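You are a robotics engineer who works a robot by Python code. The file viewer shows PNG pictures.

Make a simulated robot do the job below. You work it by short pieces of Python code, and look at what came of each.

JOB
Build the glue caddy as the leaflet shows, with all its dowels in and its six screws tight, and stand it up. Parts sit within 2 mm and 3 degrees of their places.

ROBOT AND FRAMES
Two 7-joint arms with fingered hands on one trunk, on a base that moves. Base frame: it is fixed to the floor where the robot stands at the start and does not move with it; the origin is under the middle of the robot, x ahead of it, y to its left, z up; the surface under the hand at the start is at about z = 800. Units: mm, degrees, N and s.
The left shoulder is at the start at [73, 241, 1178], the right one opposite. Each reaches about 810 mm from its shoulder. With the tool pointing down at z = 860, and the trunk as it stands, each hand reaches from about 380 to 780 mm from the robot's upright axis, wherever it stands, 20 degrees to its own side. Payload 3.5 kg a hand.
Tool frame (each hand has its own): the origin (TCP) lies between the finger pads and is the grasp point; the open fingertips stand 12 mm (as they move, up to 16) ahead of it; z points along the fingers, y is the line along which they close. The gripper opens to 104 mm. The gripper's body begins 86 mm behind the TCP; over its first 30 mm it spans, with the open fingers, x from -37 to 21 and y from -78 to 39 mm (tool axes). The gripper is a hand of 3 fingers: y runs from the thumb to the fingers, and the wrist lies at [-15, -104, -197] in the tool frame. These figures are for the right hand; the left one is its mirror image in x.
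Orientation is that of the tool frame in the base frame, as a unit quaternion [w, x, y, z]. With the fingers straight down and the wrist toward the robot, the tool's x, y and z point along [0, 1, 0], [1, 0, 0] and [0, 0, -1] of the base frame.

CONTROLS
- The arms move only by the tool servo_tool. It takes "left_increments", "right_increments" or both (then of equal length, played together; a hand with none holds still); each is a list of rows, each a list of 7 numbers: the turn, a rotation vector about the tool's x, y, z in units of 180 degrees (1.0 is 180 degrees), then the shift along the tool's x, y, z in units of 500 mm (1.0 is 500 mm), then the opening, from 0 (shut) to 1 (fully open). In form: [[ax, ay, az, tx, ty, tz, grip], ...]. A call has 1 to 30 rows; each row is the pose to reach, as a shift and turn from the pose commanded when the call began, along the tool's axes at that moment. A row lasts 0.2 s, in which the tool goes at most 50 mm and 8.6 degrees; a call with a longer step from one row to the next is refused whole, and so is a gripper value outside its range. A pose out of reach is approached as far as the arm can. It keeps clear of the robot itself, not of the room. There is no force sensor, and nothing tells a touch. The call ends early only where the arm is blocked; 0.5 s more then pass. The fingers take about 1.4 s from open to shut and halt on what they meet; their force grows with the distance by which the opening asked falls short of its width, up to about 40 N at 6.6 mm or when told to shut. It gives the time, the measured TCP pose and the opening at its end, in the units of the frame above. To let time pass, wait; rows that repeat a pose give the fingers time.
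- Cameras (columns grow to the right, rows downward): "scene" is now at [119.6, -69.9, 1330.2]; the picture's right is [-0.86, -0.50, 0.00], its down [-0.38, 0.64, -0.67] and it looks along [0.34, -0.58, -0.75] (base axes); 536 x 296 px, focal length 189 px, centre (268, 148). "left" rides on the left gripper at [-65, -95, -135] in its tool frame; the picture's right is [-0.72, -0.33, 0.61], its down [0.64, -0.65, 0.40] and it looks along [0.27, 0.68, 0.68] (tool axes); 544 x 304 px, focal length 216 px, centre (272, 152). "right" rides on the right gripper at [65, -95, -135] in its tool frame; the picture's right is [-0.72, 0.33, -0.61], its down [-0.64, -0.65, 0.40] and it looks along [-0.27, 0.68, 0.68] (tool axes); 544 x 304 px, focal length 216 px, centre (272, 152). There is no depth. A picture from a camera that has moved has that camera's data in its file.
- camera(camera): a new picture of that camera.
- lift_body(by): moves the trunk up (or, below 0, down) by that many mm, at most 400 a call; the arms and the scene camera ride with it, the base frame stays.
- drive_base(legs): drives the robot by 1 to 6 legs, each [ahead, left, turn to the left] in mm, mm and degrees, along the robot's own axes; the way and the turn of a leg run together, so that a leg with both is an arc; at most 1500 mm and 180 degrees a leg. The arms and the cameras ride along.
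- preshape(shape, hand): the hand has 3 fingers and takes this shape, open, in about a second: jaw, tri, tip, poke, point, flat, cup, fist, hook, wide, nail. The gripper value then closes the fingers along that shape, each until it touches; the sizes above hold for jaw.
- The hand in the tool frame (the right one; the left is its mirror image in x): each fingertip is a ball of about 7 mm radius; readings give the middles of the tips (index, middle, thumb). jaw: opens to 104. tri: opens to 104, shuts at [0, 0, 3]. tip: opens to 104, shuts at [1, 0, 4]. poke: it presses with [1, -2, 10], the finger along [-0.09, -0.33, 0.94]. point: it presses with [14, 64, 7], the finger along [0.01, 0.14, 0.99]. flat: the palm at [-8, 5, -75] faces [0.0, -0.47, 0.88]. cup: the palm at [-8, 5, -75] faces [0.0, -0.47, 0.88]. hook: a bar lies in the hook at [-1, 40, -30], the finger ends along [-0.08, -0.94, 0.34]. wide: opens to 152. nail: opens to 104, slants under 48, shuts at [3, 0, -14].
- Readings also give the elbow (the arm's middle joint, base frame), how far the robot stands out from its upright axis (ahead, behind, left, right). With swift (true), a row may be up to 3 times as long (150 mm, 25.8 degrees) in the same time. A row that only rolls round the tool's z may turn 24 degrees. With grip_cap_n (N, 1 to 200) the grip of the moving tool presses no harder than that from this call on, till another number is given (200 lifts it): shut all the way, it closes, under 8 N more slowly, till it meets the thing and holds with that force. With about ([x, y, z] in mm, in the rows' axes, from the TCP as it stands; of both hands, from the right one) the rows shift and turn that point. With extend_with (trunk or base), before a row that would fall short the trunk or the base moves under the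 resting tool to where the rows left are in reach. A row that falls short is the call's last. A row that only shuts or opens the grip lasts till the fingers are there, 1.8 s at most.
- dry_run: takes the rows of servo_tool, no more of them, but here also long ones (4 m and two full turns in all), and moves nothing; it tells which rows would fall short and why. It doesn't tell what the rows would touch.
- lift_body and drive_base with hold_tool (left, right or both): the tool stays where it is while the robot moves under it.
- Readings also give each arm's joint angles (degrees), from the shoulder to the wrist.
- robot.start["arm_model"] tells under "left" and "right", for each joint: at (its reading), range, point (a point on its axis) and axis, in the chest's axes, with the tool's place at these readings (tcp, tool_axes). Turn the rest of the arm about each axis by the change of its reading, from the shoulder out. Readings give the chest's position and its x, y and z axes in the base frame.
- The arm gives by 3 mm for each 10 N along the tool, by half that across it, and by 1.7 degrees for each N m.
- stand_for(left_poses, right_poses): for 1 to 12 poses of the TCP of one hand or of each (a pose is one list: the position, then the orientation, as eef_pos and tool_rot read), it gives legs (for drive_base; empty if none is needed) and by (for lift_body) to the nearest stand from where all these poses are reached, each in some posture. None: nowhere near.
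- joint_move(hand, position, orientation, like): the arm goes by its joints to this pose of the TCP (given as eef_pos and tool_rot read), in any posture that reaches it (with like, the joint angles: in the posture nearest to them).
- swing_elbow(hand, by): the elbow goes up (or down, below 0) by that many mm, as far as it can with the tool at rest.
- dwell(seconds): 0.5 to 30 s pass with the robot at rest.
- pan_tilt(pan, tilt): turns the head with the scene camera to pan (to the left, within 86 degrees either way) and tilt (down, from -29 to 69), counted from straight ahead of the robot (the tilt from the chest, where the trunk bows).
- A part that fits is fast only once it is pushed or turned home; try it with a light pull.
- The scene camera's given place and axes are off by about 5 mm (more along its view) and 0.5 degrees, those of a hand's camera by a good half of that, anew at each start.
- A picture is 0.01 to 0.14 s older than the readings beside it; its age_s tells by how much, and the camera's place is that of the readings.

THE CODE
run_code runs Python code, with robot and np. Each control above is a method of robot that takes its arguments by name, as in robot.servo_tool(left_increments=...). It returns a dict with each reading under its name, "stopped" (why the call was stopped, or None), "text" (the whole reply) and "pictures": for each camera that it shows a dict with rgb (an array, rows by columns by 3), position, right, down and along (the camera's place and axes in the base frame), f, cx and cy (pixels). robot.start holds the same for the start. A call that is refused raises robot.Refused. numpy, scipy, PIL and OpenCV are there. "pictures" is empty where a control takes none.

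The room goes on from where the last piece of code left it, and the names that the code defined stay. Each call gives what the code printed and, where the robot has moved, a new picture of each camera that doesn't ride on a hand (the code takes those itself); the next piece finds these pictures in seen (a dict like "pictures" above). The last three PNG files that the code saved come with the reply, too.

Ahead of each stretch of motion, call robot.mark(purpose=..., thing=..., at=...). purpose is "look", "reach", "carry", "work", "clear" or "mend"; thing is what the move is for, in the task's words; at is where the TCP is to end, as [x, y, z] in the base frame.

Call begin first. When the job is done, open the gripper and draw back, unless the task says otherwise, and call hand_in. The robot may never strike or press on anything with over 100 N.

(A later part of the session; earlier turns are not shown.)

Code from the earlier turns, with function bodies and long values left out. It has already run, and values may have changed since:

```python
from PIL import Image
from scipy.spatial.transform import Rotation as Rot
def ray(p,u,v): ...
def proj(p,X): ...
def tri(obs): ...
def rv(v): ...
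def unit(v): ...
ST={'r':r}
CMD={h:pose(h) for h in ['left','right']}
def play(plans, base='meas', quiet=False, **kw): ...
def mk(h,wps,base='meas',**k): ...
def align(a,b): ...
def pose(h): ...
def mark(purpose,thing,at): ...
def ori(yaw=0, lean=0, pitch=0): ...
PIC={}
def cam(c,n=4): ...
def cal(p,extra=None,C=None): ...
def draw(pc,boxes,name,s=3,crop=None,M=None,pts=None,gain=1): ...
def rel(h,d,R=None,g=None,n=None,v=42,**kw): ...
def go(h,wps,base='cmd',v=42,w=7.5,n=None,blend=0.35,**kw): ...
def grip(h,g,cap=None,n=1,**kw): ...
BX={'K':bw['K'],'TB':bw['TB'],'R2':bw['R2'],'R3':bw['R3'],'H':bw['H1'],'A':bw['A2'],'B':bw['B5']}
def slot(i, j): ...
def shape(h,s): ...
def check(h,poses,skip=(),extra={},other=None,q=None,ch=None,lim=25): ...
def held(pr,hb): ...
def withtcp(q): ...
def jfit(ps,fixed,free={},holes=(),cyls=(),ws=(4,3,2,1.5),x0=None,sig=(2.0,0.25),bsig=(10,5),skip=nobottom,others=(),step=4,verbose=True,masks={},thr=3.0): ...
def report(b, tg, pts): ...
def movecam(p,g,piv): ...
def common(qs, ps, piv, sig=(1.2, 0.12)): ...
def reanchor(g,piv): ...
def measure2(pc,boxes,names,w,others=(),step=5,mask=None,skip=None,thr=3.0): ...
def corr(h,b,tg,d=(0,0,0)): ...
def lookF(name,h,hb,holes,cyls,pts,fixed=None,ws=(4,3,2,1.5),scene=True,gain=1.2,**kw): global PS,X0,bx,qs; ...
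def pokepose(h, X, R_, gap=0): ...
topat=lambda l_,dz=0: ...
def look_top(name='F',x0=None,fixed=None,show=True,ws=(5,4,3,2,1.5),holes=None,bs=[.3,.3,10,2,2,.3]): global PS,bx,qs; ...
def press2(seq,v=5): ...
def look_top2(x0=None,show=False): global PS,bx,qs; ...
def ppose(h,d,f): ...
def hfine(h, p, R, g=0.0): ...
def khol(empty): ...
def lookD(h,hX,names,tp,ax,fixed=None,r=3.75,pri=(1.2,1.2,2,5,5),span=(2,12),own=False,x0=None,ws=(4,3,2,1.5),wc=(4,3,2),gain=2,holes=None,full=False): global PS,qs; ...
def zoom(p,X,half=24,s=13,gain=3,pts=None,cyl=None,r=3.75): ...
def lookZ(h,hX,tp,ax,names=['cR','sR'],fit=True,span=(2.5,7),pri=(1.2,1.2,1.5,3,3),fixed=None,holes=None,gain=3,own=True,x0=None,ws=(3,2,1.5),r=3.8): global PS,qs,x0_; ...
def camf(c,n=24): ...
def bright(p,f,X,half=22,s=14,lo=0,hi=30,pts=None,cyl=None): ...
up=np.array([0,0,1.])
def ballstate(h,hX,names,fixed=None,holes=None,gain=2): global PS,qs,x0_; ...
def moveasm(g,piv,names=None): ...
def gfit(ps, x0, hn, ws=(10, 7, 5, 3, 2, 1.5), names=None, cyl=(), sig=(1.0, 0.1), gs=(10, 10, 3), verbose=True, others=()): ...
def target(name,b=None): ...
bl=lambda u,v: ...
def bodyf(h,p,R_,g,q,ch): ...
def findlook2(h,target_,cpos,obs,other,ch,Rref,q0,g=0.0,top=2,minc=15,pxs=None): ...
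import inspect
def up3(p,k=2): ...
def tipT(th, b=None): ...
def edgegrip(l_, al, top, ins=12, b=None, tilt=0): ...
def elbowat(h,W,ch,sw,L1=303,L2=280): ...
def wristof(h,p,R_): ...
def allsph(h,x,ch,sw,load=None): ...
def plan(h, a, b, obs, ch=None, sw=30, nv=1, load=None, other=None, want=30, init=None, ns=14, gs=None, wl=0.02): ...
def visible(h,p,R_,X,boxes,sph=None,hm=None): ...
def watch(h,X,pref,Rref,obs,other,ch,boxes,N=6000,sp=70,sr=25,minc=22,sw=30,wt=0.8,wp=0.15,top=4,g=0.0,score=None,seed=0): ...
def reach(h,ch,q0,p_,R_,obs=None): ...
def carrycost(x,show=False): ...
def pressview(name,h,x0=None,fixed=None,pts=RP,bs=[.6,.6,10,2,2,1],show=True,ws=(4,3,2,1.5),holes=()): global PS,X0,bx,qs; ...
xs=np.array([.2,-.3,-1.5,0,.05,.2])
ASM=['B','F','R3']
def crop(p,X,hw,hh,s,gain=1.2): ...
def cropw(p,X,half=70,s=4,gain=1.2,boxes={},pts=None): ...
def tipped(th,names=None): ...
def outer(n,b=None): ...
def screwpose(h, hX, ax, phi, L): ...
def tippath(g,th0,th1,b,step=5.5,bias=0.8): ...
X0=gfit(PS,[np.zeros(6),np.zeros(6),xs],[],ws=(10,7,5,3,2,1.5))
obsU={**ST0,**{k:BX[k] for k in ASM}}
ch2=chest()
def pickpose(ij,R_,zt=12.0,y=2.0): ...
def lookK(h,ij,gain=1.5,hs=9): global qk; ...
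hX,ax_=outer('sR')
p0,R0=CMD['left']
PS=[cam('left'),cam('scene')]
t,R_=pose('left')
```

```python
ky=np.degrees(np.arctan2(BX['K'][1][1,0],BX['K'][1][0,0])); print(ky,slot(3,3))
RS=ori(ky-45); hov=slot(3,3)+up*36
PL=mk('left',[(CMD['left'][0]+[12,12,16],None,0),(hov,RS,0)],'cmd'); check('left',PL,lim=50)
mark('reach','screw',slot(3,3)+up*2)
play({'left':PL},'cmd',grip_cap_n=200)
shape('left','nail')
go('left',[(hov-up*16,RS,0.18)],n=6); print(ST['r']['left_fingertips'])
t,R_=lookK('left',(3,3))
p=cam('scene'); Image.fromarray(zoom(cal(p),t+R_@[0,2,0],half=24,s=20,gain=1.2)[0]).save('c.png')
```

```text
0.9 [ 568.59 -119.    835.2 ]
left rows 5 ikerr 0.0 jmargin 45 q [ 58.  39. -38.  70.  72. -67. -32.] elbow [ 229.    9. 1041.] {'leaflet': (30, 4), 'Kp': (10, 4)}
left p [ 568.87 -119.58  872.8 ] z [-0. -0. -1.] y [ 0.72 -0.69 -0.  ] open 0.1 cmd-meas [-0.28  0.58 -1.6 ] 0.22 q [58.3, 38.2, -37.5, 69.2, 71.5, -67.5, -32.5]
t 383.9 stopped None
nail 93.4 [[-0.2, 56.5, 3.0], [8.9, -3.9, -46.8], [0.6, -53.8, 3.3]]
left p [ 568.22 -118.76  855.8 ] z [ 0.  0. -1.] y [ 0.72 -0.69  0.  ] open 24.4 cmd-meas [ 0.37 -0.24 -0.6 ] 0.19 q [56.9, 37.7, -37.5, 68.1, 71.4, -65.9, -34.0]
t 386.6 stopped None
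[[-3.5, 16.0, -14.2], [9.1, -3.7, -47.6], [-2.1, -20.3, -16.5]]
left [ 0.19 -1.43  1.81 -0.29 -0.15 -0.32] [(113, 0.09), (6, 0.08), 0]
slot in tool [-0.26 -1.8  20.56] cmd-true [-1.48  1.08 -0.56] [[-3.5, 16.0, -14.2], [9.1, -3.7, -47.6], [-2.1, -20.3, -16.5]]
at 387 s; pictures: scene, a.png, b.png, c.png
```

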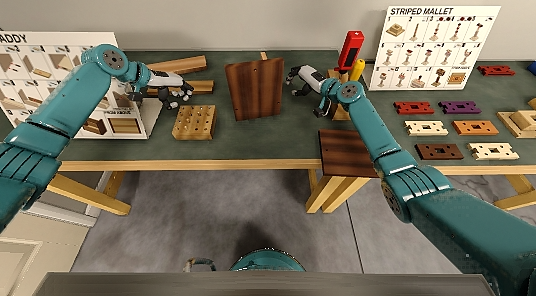

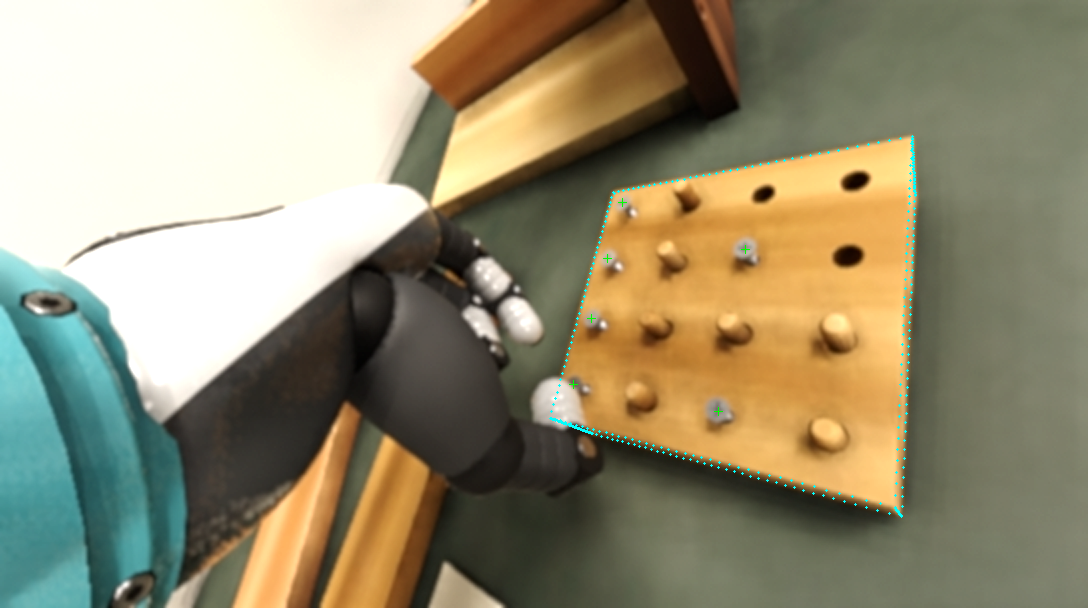

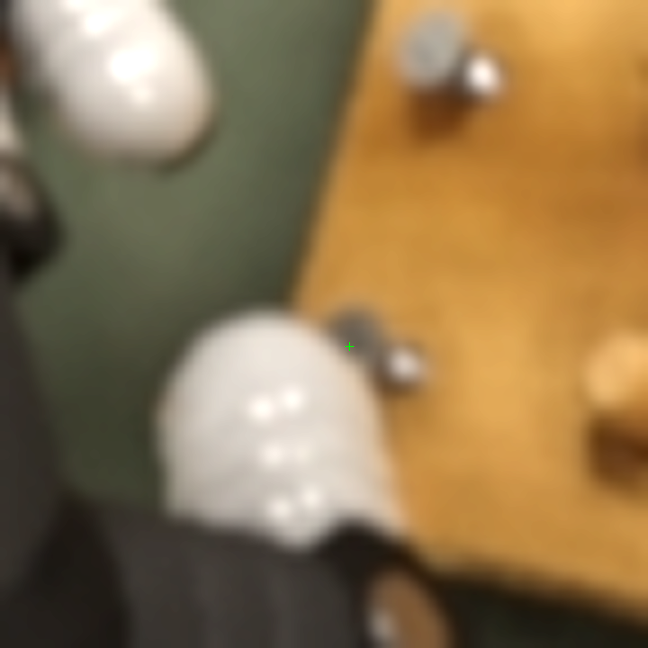

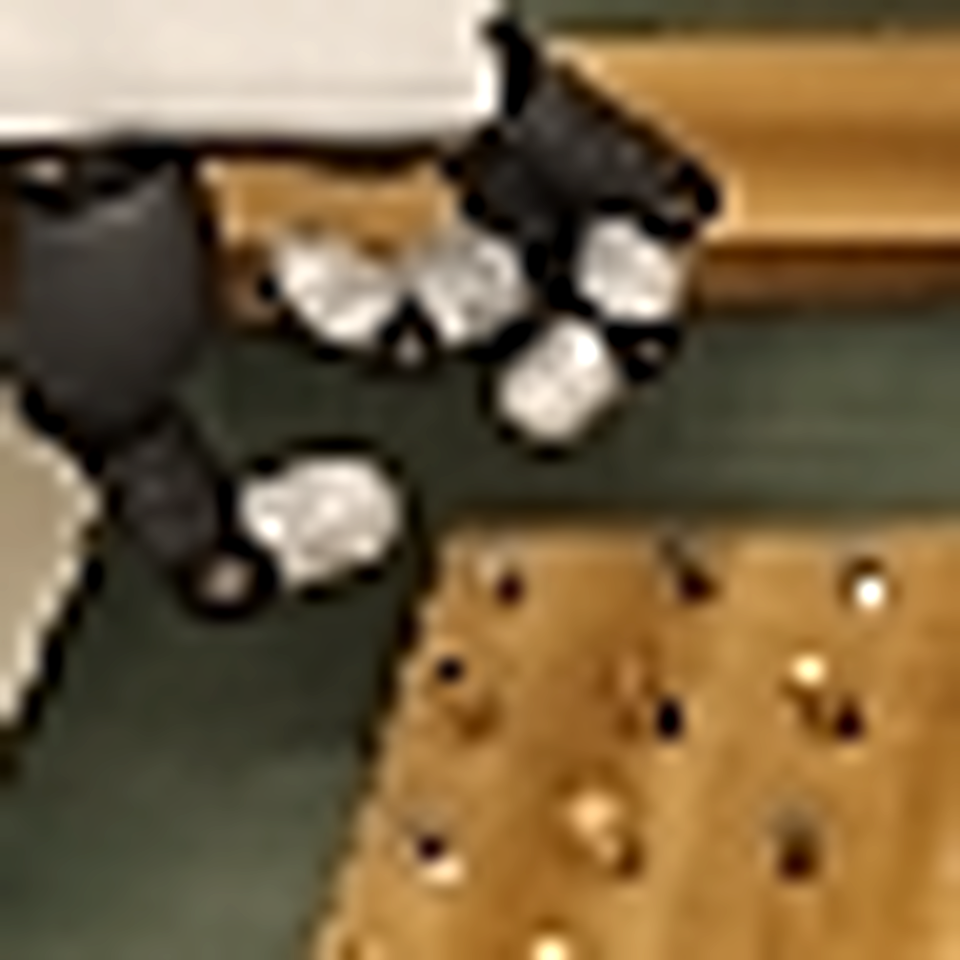

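```python
p0,R0=CMD['left']; d=R_@[2.0,0,28.4]
go('left',[(p0+d*[1,1,0.5],R0,0.18),(p0+d,R0,0.18)],v=10); print(ST['r']['left_fingertips'])
t,R_=lookK('left',(3,3))
```

```text
left p [ 571.83 -117.01  829.4 ] z [-0. -0. -1.] y [ 0.72 -0.69 -0.  ] open 19.4 cmd-meas [-1.87 -0.49 -2.6 ] 0.22 q [55.6, 35.9, -37.6, 63.6, 71.5, -63.0, -37.8]
t 387.7 stopped None
[[-2.4, 17.8, -14.2], [9.2, -4.0, -47.2], [-1.5, -16.8, -14.9]]
left [-1.04 -2.28  0.88 -0.19  0.01 -0.16] [(120, 0.19), (6, 0.11), 0]
slot in tool [-3.08 -2.8  -6.78] cmd-true [-2.77  1.2  -1.61] [[-2.4, 17.8, -14.2], [9.2, -4.0, -47.2], [-1.5, -16.8, -14.9]]
at 388 s; pictures: scene, a.png, b.png
```

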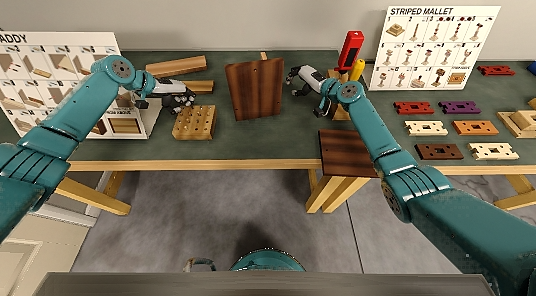

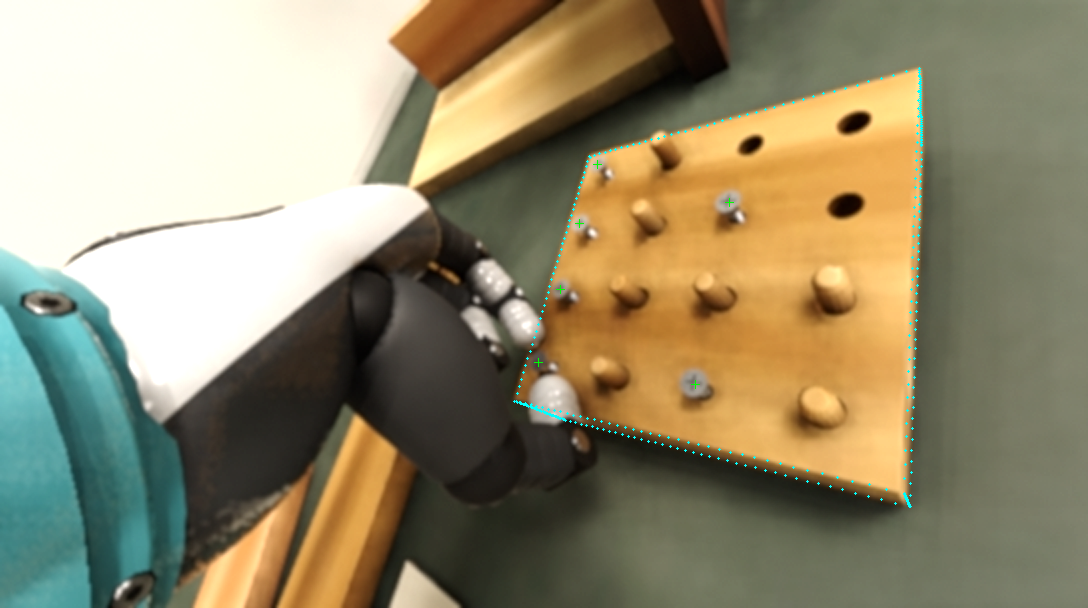

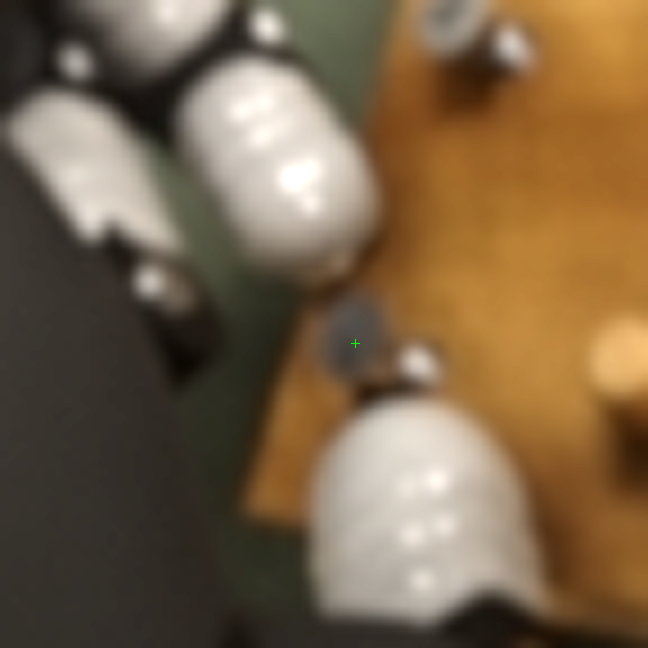

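```python
p0,R0=CMD['left']; p0=p0+R0@[-0.7,-1.8,-0.5]
play({'left':[(p0,R0,0.18)]},'cmd',quiet=True)
grip('left',0.0,cap=5)
play({'left':[(p0+up*d,R0,0) for d in (4,11,18)]},'cmd'); print(ST['r']['left_fingertips'])
PS=[cam('left'),cam('scene')]; t,R_=pose('left')
Image.fromarray(np.hstack([zoom(cal(PS[0]),t+R_@[-3,0,-5],half=40,s=8,gain=1.2)[0],zoom(cal(PS[1]),t+R_@[-3,0,-5],half=20,s=16,gain=1.2)[0]])).save('a.png')
```

```text
left p [ 568.99 -116.63  828.  ] z [-0.  0. -1.] y [ 0.72 -0.69 -0.  ] open 5.3 cmd-meas [-0.81 -0.12 -0.7 ] 0.12 q [55.2, 36.2, -37.5, 64.4, 71.4, -63.0, -37.4]
t 392.4 stopped None
tips [[-4.0, 6.2, -15.2], [8.6, -4.5, -49.8], [-2.0, -10.7, -15.5]]
left p [ 569.69 -117.32  845.5 ] z [ 0.  0. -1.] y [ 0.72 -0.69 -0.  ] open 2.8 cmd-meas [-1.51  0.57 -0.2 ] 0.17 q [56.2, 37.1, -37.3, 66.3, 71.3, -64.9, -35.6]
t 393.6 stopped None
[[-3.9, 6.8, -14.7], [9.0, -3.9, -54.5], [-3.2, -10.8, -15.5]]
at 394 s; pictures: scene, a.png
```

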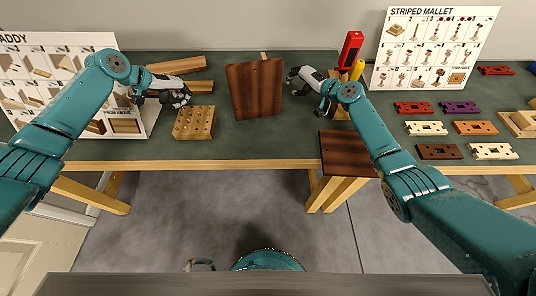

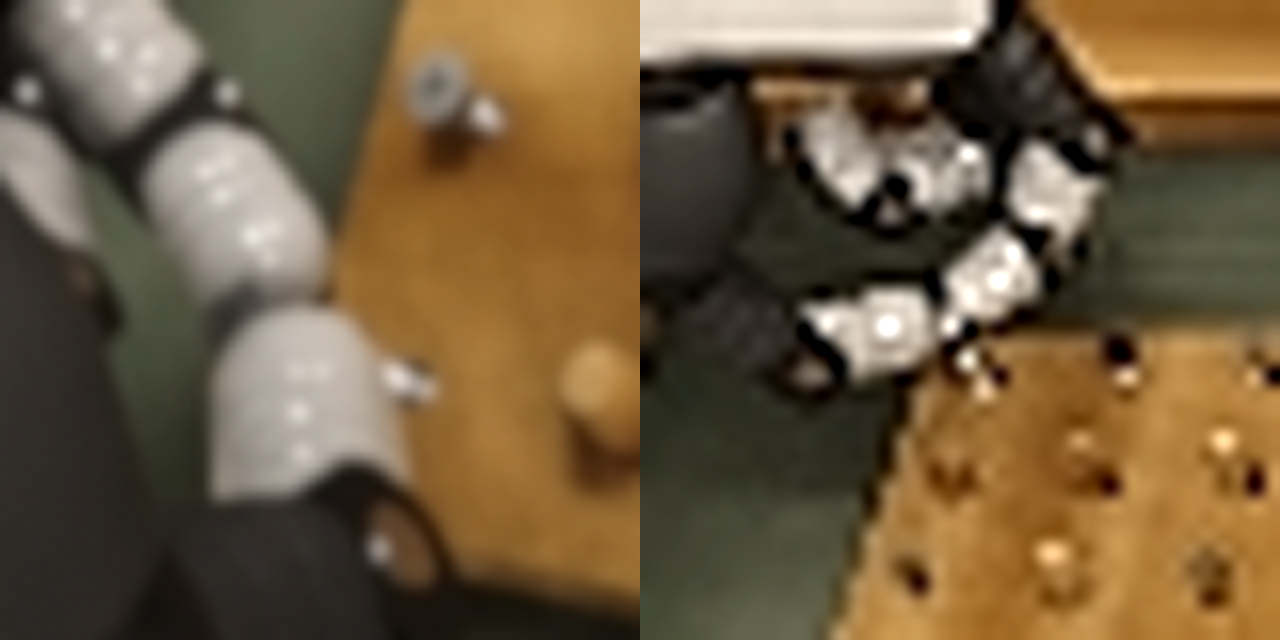

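```python
def screwpose(h,hX,ax,phi,L,hd=(-3.5,-2,-16.5)):
    # coaxial hold, head L mm before the hole; phi: thumb rolled up from the handshake pose
    s=unit(np.cross(ax,up))*(1 if h=='left' else -1); y=s*np.cos(np.radians(phi))-up*np.sin(np.radians(phi)); R_=np.array([np.cross(y,ax),y,ax]).T
    return hX-ax*L-R_@np.array(hd),R_
sp=screwpose('left',hX,ax_,35,56)
mark('carry','screw',screwpose('left',hX,ax_,35,22)[0])
p0,R0=CMD['left']
play({'left':[(p0+up*d,R0,0) for d in (7,15,23,30)]},'cmd'); print(ST['r']['left_fingertips'])
PS=[cam('left'),cam('scene')]; t,R_=pose('left'); PIC['l56'],PIC['s56']=PS
Image.fromarray(np.hstack([zoom(cal(PS[0]),t+R_@[-3,0,5],half=40,s=8,gain=1.2,pts=[t+R_@[-3.5,-2,-16.5+k] for k in (0,30,35,40)])[0],zoom(cal(PS[1]),t+R_@[-3,0,5],half=20,s=16,gain=1.2)[0]])).save('a.png')
w2=plan('left',(*CMD['left'],0.1),(*sp,0.1),obsU,ch2,sw=50,nv=1,want=35,load=np.array([[-3,-2,10,3],[-3,-2,24,3.]]))
w2=[(w[0],w[1],0) for w in w2]; PL=mk('left',w2,'cmd'); check('left',PL,lim=40)
```

```text
left p [ 568.88 -116.89  874.2 ] z [ 0.  0. -1.] y [ 0.72 -0.69 -0.  ] open 1.0 cmd-meas [-0.69  0.14  1.1 ] 0.17 q [58.2, 38.3, -36.8, 69.5, 71.3, -68.2, -32.7]
t 395.5 stopped None
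[[-4.4, 4.8, -13.2], [8.6, -3.1, -53.8], [-1.8, -10.1, -15.3]]
via [([448.0, -305.0, 925.0], 13)] viol 0.8
left rows 16 ikerr 0.0 jmargin 18 q [ 52.   7. -81.  85. -24. -57. -39.] elbow [ 237. -158.  966.] {'table': (25, 15), 'Kp': (17, 0), 'B': (27, 15)}
at 396 s; pictures: scene, a.png
```

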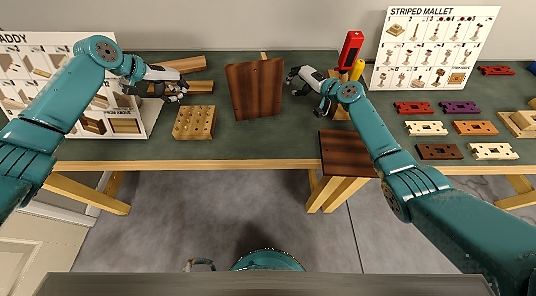

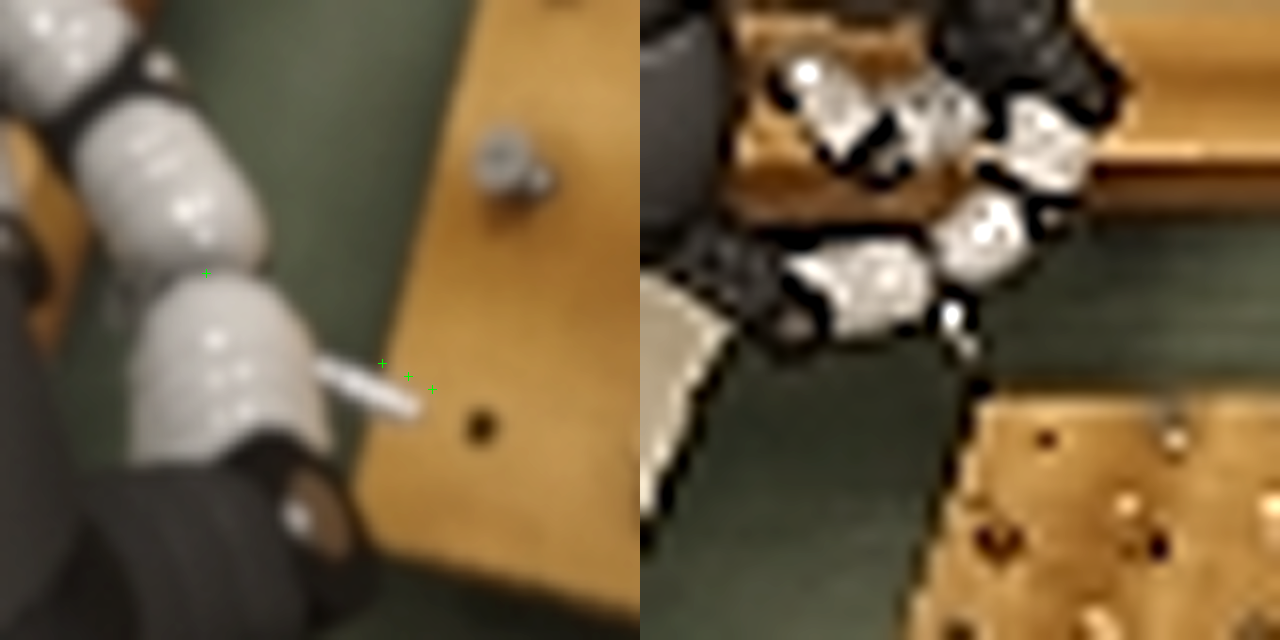

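```python
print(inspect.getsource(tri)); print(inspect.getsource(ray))
ql=withtcp(cal(PS[0])); qsn=cal(PS[1],xs); t,R_=ql['tcp']
_,(x0,y0,s)=zoom(ql,t+R_@[-3,0,5],half=40,s=8); _,(x1,y1,s1)=zoom(qsn,t+R_@[-3,0,5],half=20,s=16)
unz=lambda x,y,o:((x+.5)/o[2]-.5+o[0],(y+.5)/o[2]-.5+o[1])
ol=zoom(cal(PS[0]),pose('left')[0]+R_@[-3,0,5],half=40,s=8)[1]; os_=zoom(cal(PS[1]),pose('left')[0]+R_@[-3,0,5],half=20,s=16)[1]
for nm,px in (('tip',(421,409)),('head',(125,295)),('mid',(318,366))):
    d=R_.T@ray(ql,*unz(*px,ol)); o=R_.T@(ql['position']-t)
    print(nm,[(o+d*(y-o[1])/d[1]).round(1).tolist() for y in (-6,-3,0)])
d=R_.T@ray(qsn,*unz(968-640,352,os_)); o=R_.T@(qsn['position']-t); print('scene tip',[(o+d*(z-o[2])/d[2]).round(1).tolist() for z in (5,10,15,20)])
p=cam('left',8); print(ST['r']['left_fingertips'],robot.camera(camera='left')['t'])
Image.fromarray(zoom(cal(p),t+R_@[-3,0,-5],half=32,s=14,gain=1.6)[0]).save('a.png')
```

```text
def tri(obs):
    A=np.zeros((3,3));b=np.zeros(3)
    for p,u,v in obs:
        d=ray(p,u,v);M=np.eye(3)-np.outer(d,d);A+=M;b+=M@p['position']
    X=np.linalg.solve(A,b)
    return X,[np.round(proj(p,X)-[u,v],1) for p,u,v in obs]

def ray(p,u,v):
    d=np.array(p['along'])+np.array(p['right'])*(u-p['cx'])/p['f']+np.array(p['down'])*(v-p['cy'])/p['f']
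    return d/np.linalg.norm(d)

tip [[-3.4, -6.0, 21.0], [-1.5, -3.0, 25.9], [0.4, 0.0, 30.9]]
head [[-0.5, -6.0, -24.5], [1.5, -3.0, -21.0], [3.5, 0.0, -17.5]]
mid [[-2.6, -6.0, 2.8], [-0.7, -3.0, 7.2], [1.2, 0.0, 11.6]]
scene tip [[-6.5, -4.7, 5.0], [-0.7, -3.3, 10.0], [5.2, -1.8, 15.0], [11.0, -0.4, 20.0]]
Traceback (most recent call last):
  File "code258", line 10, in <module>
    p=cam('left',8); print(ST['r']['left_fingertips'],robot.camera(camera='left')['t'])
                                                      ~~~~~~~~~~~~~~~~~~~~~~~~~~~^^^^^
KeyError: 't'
at 396 s; pictures: none, as the robot has not moved
```

```python
sp=screwpose('left',hX,ax_,35,58,hd=(-1,-4,-22))
w2=[w2[0],(*sp,0)]; PL=mk('left',w2,'cmd',v=45,w=8)
play({'left':PL},'cmd'); print(ST['r']['left_fingertips'])
PS=[cam('left'),cam('right')]; t,R_=pose('left'); PIC['l57'],PIC['r57']=PS
mkp=[t+R_@[-1,-4,-22+k] for k in (0,45)]+[hX]
Image.fromarray(np.hstack([zoom(cal(PS[0]),t+R_@[-3,0,10],half=50,s=7,gain=1.3,pts=mkp)[0],zoom(cal(PS[1],X0[1]),t+R_@[-3,0,10],half=70,s=5,gain=1.5,pts=mkp)[0]])).save('a.png')
```

```text
left p [ 537.27 -456.47  857.3 ] z [0.98 0.21 0.01] y [ 0.18 -0.8  -0.57] open 0.0 cmd-meas [ 0.51  2.79 -0.58] 0.38 q [51.8, 6.2, -81.2, 83.0, -24.3, -56.6, -38.9]
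t 399.0 stopped None
[[-4.4, 4.8, -13.2], [8.3, -2.8, -57.5], [-1.8, -10.1, -15.3]]
at 399 s; pictures: scene, a.png
```

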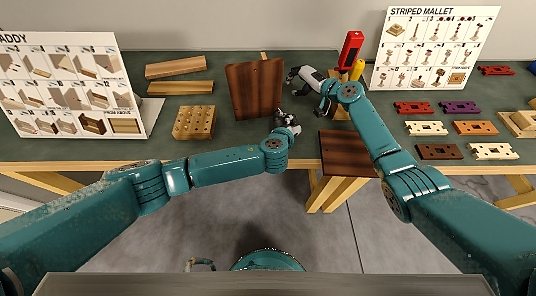

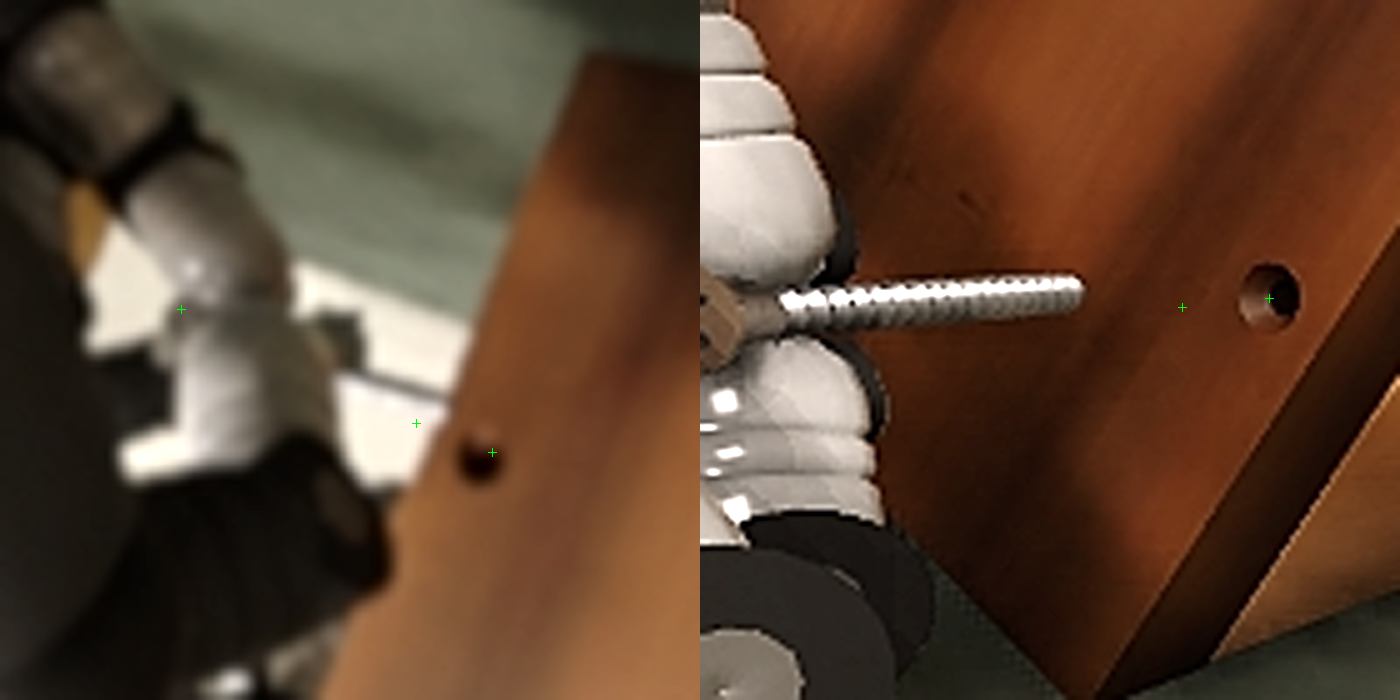

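```python
PS=[cam('left',8),cam('right',8)]
FX={k:BX[k] for k in ASM}
def oholes(names): return [(outer(n)[0],-outer(n)[1],4.4) for n in names]
qs,_=jfit(PS,FX,{},holes=oholes(['sR']),ws=(4,3,2,1.5),x0=[np.zeros(6),X0[1]],sig=(2,0.15)); t,R_=qs[0]['tcp']
il,ol=zoom(qs[0],t+R_@[-3,0,5],half=44,s=9,gain=0.9,pts=[hX]); ir,or_=zoom(qs[1],t+R_@[-3,0,0],half=66,s=6,gain=1.5,pts=[hX]); print(ol,or_,CMD['left'][0]-t)
Image.fromarray(np.hstack([il,ir])).save('a.png'); draw(qs[0],FX,'b.png',2)
```

```text
left [ 0.93  0.37 -0.19 -0.01  0.01 -0.04] [(16, 0.06), 0, 0]
right [ 0.5  -0.26 -1.48  0.01  0.03 -0.02] [(175, 0.03), (2, 0.03), 0]
(239, 142, 9) (14, 94, 6) [-0.26  1.5  -0.53]
at 399 s; pictures: a.png, b.png
```

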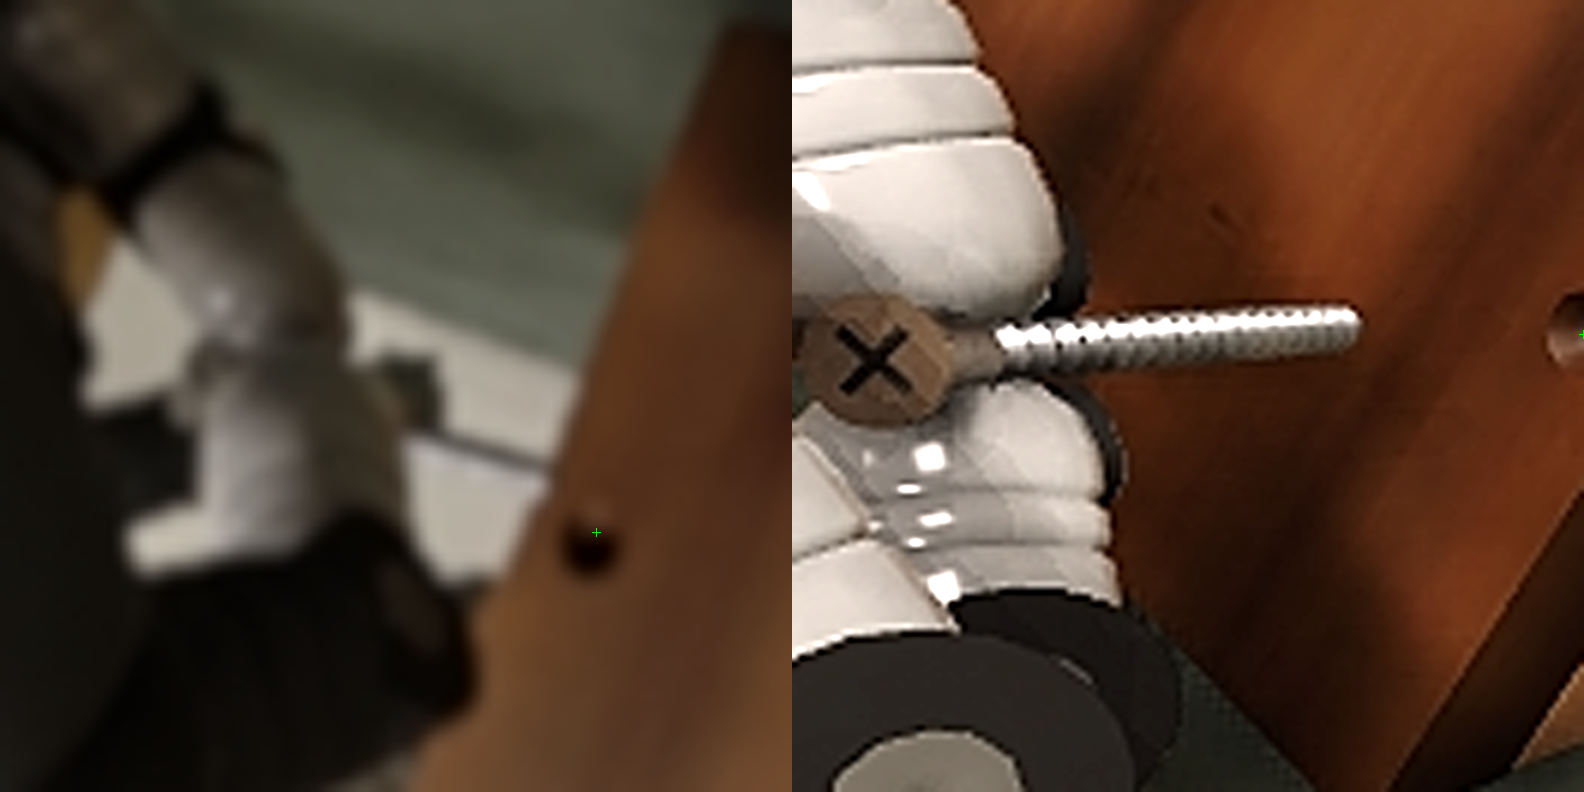

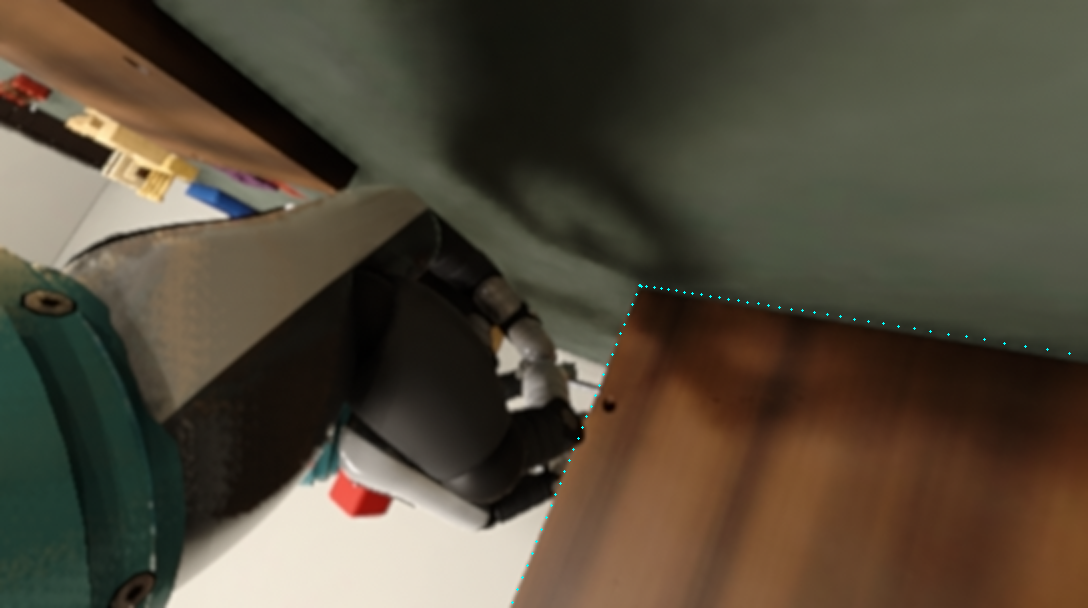

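```python
n_=np.cross(ray(qs[0],*unz(410,441,ol)),ray(qs[0],*unz(545,477,ol))); c0=qs[0]['position']
def onplane(q,px,n_,c0): d=ray(q,*px); return q['position']+d*((c0-q['position'])@n_)/(d@n_)
tipW=onplane(qs[1],unz(1360-792,329,or_),n_,c0); hdW=onplane(qs[1],unz(876-792,362,or_),n_,c0)
HA=np.array([ax_,np.cross(up,ax_),up]).T
print('tip',HA.T@(tipW-hX),'head',HA.T@(hdW-hX),np.linalg.norm(tipW-hdW),'tool',R_.T@(tipW-t),R_.T@(hdW-t))
print(tri([(qs[0],*unz(200,378,ol)),(qs[1],*unz(876-792,362,or_))]), tri([(qs[0],*unz(550,480,ol)),(qs[1],*unz(1360-792,329,or_))]))
print((proj(qs[0],tipW)-ol[:2]+.5)*9,(proj(qs[0],hdW)-ol[:2]+.5)*9, 'head dia',135/6/216*((hdW-qs[1]['position'])@qs[1]['along']))
Image.fromarray(zoom(qs[0],t+R_@[-3,0,15],half=20,s=20,gain=1.2)[0]).save('a.png'); print(zoom(qs[0],t+R_@[-3,0,15],half=20,s=20)[1])
```

```text
tip [-19.81   3.21  -1.97] head [-57.29  -7.5    3.59] 39.3687038681323 tool [-5.81 -6.41 16.24] [  4.98  -0.88 -21.21]
(array([ 519.06, -458.76,  860.28]), [array([-0.1, -0.7]), array([ 1. , -1.3])]) (array([ 553.48, -441.3 ,  855.52]), [array([-0.1, -0.6]), array([ 0.5, -0.9])])
[522.54 471.38] [156.38 373.73] head dia 7.342531747630567
(270, 169, 20)
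at 399 s; pictures: a.png
```

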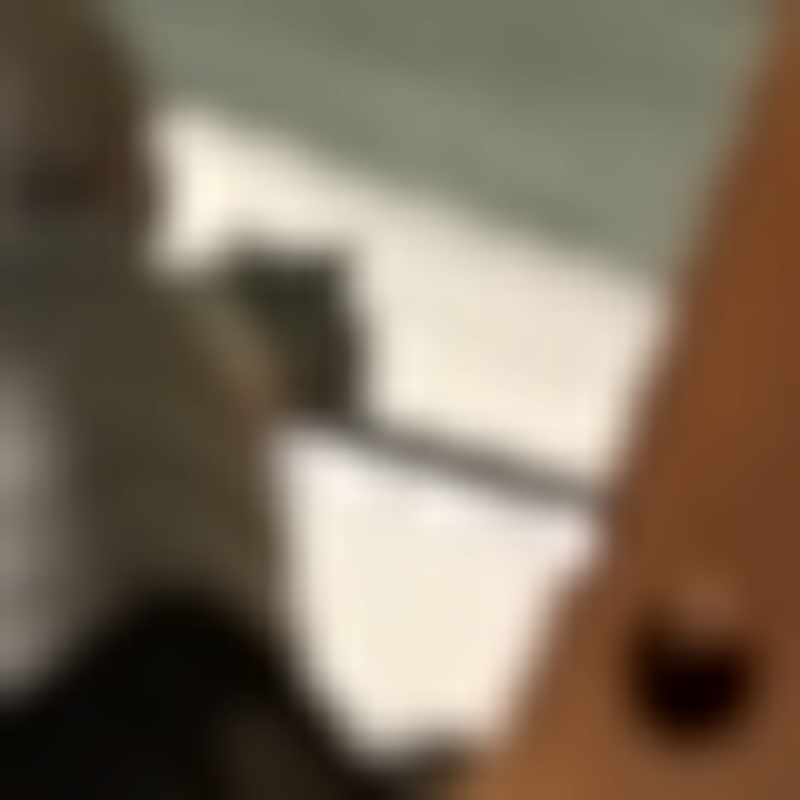

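```python
hdW=tri([(qs[0],*unz(208,383,ol)),(qs[1],*unz(876-792,362,or_))])[0]; tipW=tri([(qs[0],300.0,195.4),(qs[1],*unz(1360-792,329,or_))])[0]
print(HA.T@(tipW-hX),HA.T@(hdW-hX))
tpT,hdT=R_.T@(tipW-t),R_.T@(hdW-t); print(tpT,hdT)
dR=align(unit(tipW-hdW),ax_); dR=rv(np.degrees(Rot.from_matrix(dR).as_rotvec())*0.85)
p0,R0=CMD['left']; p1=hX-ax_*3+dR@(p0-tipW); R1=dR@R0
PL=mk('left',[(p1,R1,0)],'cmd',w=5); check('left',PL,lim=30)
play({'left':PL},'cmd'); print(ST['r']['left_fingertips'])
def lookS(h,hX,tpT,hdT,hn,x0=None,gl=1.0,gr=1.5):
    global qs,PS,ZO
    PS=[cam('left',6),cam('right',6)]; i=0 if h=='left' else 1
    qs,_=jfit(PS,FX,{},holes=oholes(hn),ws=(4,3,2,1.5),x0=x0 or [q['x'] for q in qs[:2]],sig=(2,0.15),verbose=False); t,R_=qs[i]['tcp']; a,b=t+R_@tpT,t+R_@hdT
    print('no slip: tip-hole',HA.T@(a-hX),'cmd-true',HA.T@(CMD[h][0]-t))
    Z=[zoom(q,(a+b)/2+(hX-b)*0.1,half=(32 if k==i else 56),s=(12.25 if k==i else 7),gain=(gl,gr)[k],pts=[hX,a,b]) for k,q in enumerate(qs)]; ZO=[z[1] for z in Z]
    Image.fromarray(np.hstack([z[0] for z in Z])).save('a.png'); return t,R_
t,R_=lookS('left',hX,tpT,hdT,['sR'])
```

```text
[-17.82   5.16  -2.6 ] [-54.98  -4.34   1.98]
[-7.45 -7.65 18.23] [  1.84  -2.55 -18.91]
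left rows 4 ikerr 0.0 jmargin 31 q [ 54.  13. -84.  83. -30. -41. -37.] elbow [ 241. -125.  974.] {'table': (15, 3), 'R3': (28, 3), 'B': (10, 3)}
left p [ 551.56 -452.1   857.7 ] z [0.99 0.   0.1 ] y [ 0.06 -0.81 -0.58] open 0.0 cmd-meas [-0.53  0.13 -0.32] 0.17 q [54.2, 13.1, -84.4, 83.0, -29.6, -40.7, -35.9]
t 400.1 stopped None
[[-4.4, 4.8, -13.2], [8.3, -2.8, -57.5], [-1.8, -10.1, -15.3]]
no slip: tip-hole [-3.08  2.45 -0.48] cmd-true [ 0.52 -1.   -0.14]
at 400 s; pictures: scene, a.png
```

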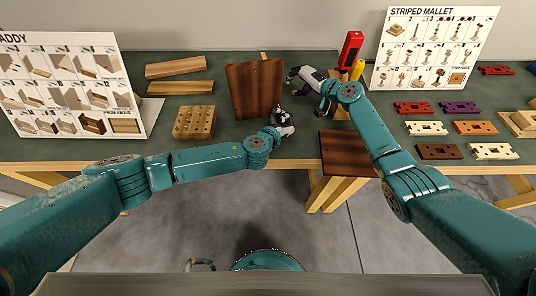

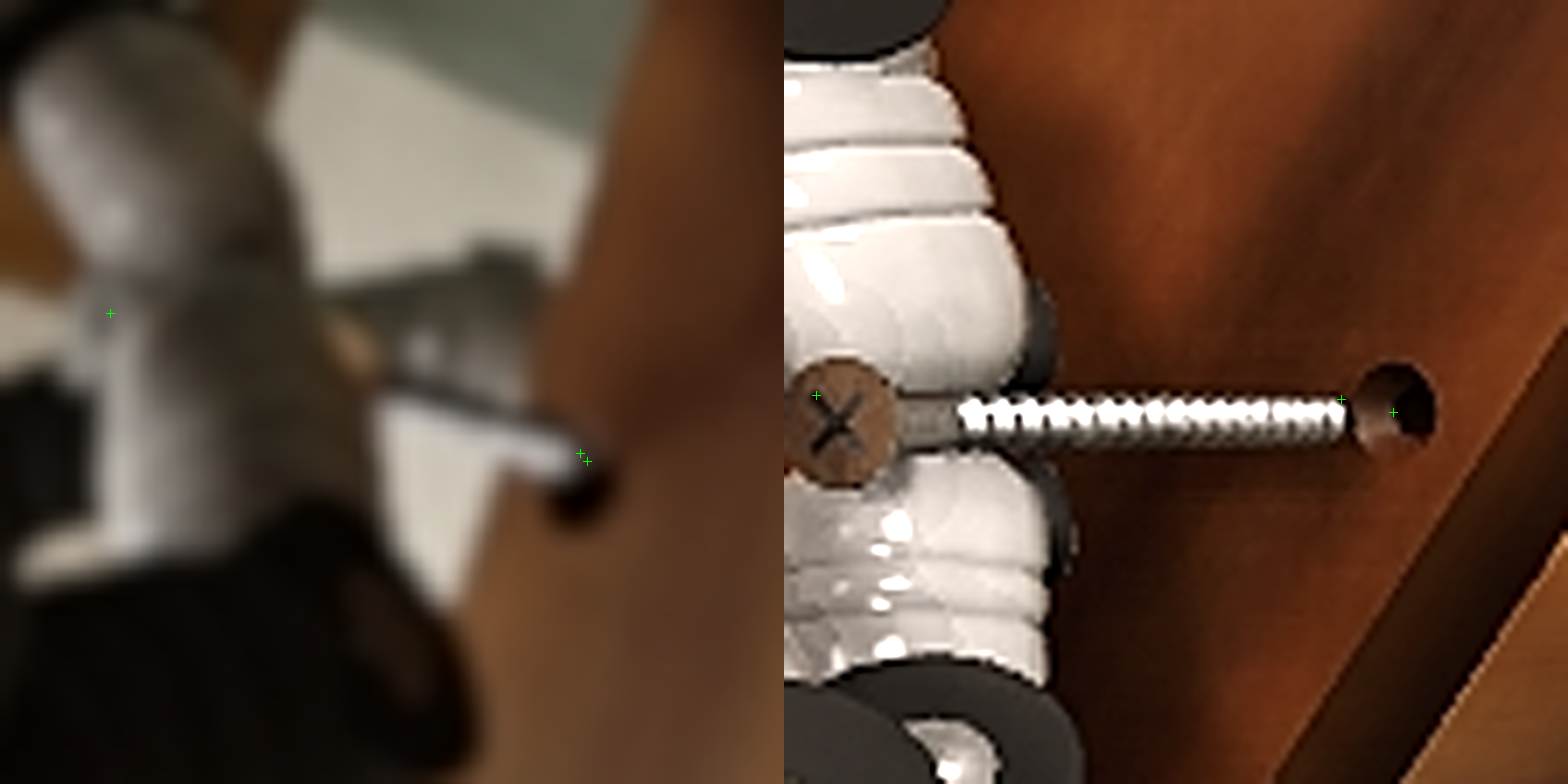

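```python
def triS(l,r,t,R_,w=784):
    X,e=tri([(qs[0],*unz(*l,ZO[0])),(qs[1],*unz(r[0]-w,r[1],ZO[1]))]); print('rel hole',(HA.T@(X-hX)).round(2),'tool',(R_.T@(X-t)).round(1),e); return X
tipW=triS((572,449),(1339,423),t,R_); hdW=triS((112,328),(838,423),t,R_); print(np.linalg.norm(tipW-hdW))
# right camera alone: distance of the hole's axis from the plane through the shank
n_=unit(np.cross(ray(qs[1],*unz(1339-784,423,ZO[1])),ray(qs[1],*unz(838-784,423,ZO[1])))); print(HA.T@n_,n_@(hX-qs[1]['position']),n_@ax_)
```

```text
rel hole [-3.31  1.3  -1.22] tool [-7.4 -6.3 18.2] [array([-0.1, -0.9]), array([ 0.6, -1.2])]
rel hole [-40.81  -0.4    0.5 ] tool [  2.5  -1.5 -17.8] [array([-0.2, -1.2]), array([ 1.5, -2. ])]
37.57735732127607
[0.01 0.6  0.8 ] 0.9018121709098014 0.006005500775591505
at 400 s; pictures: none, as the robot has not moved
```

```python
tpT,hdT=R_.T@(tipW-t),R_.T@(hdW-t)
p0,R0=CMD['left']; p1=p0+HA@[0,-0.9,1.7]
mark('work','screw',p1+ax_*20)
play({'left':[(p1+ax_*d,R0,0) for d in (1,3,5.5,8,11,14)]},'cmd'); print(ST['r']['left_fingertips'])
t,R_=lookS('left',hX,tpT,hdT,[])
```

```text
left p [ 564.48 -450.22  859.2 ] z [ 0.99 -0.    0.1 ] y [ 0.06 -0.81 -0.58] open 0.0 cmd-meas [ 0.43  0.33 -0.12] 0.13 q [55.4, 12.5, -83.9, 80.4, -28.8, -38.5, -35.7]
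t 401.5 stopped None
[[-4.4, 4.8, -13.2], [8.3, -2.8, -57.5], [-1.8, -10.1, -15.3]]
no slip: tip-hole [10.21 -0.26 -0.21] cmd-true [ 1.   -0.34  0.56]
at 402 s; pictures: scene, a.png
```

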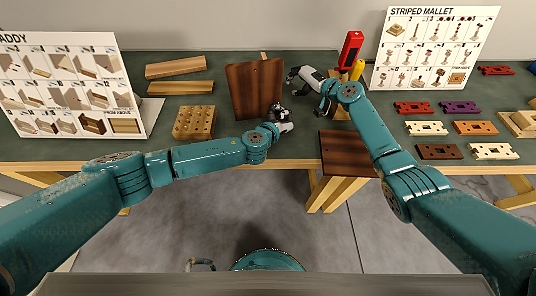

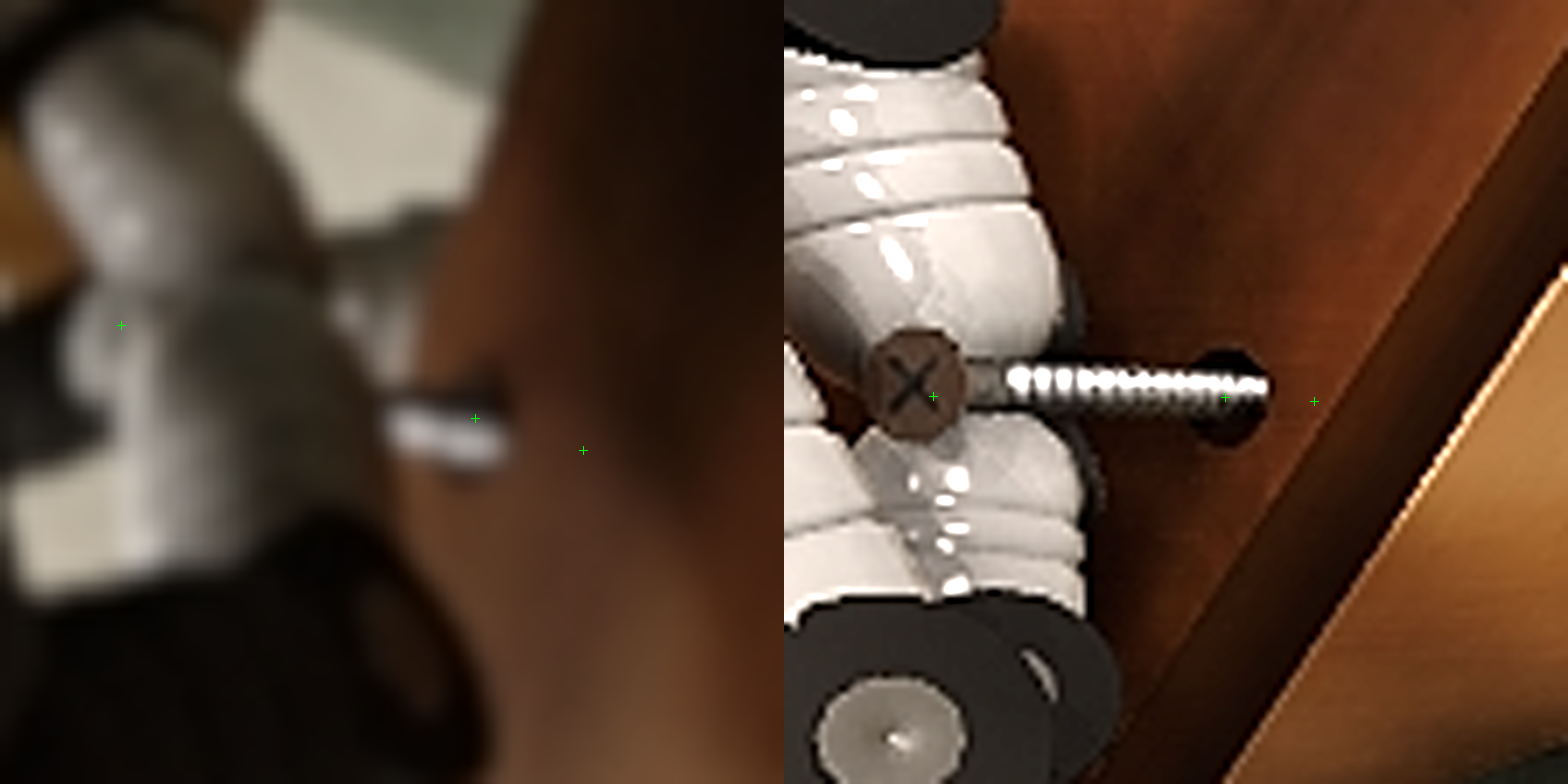

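```python
p0,R0=CMD['left']
play({'left':[(p0+ax_*d-up*0.3,R0,0) for d in (3,6,8.5,10)]},'cmd'); print(ST['r']['left_fingertips'])
t,R_=lookS('left',hX,tpT,hdT,[])
```

```text
left p [ 572.25 -447.57  858.7 ] z [ 0.99 -0.    0.1 ] y [ 0.06 -0.81 -0.58] open 0.1 cmd-meas [ 2.43 -0.2   0.08] 0.23 q [55.8, 12.3, -83.5, 78.6, -28.7, -36.9, -35.3]
t 402.4 stopped None
[[-4.4, 4.8, -13.2], [8.3, -2.8, -57.5], [-1.8, -10.1, -15.3]]
no slip: tip-hole [18.78 -0.22 -0.37] cmd-true [ 2.44 -0.42  0.38]
at 402 s; pictures: scene, a.png
```

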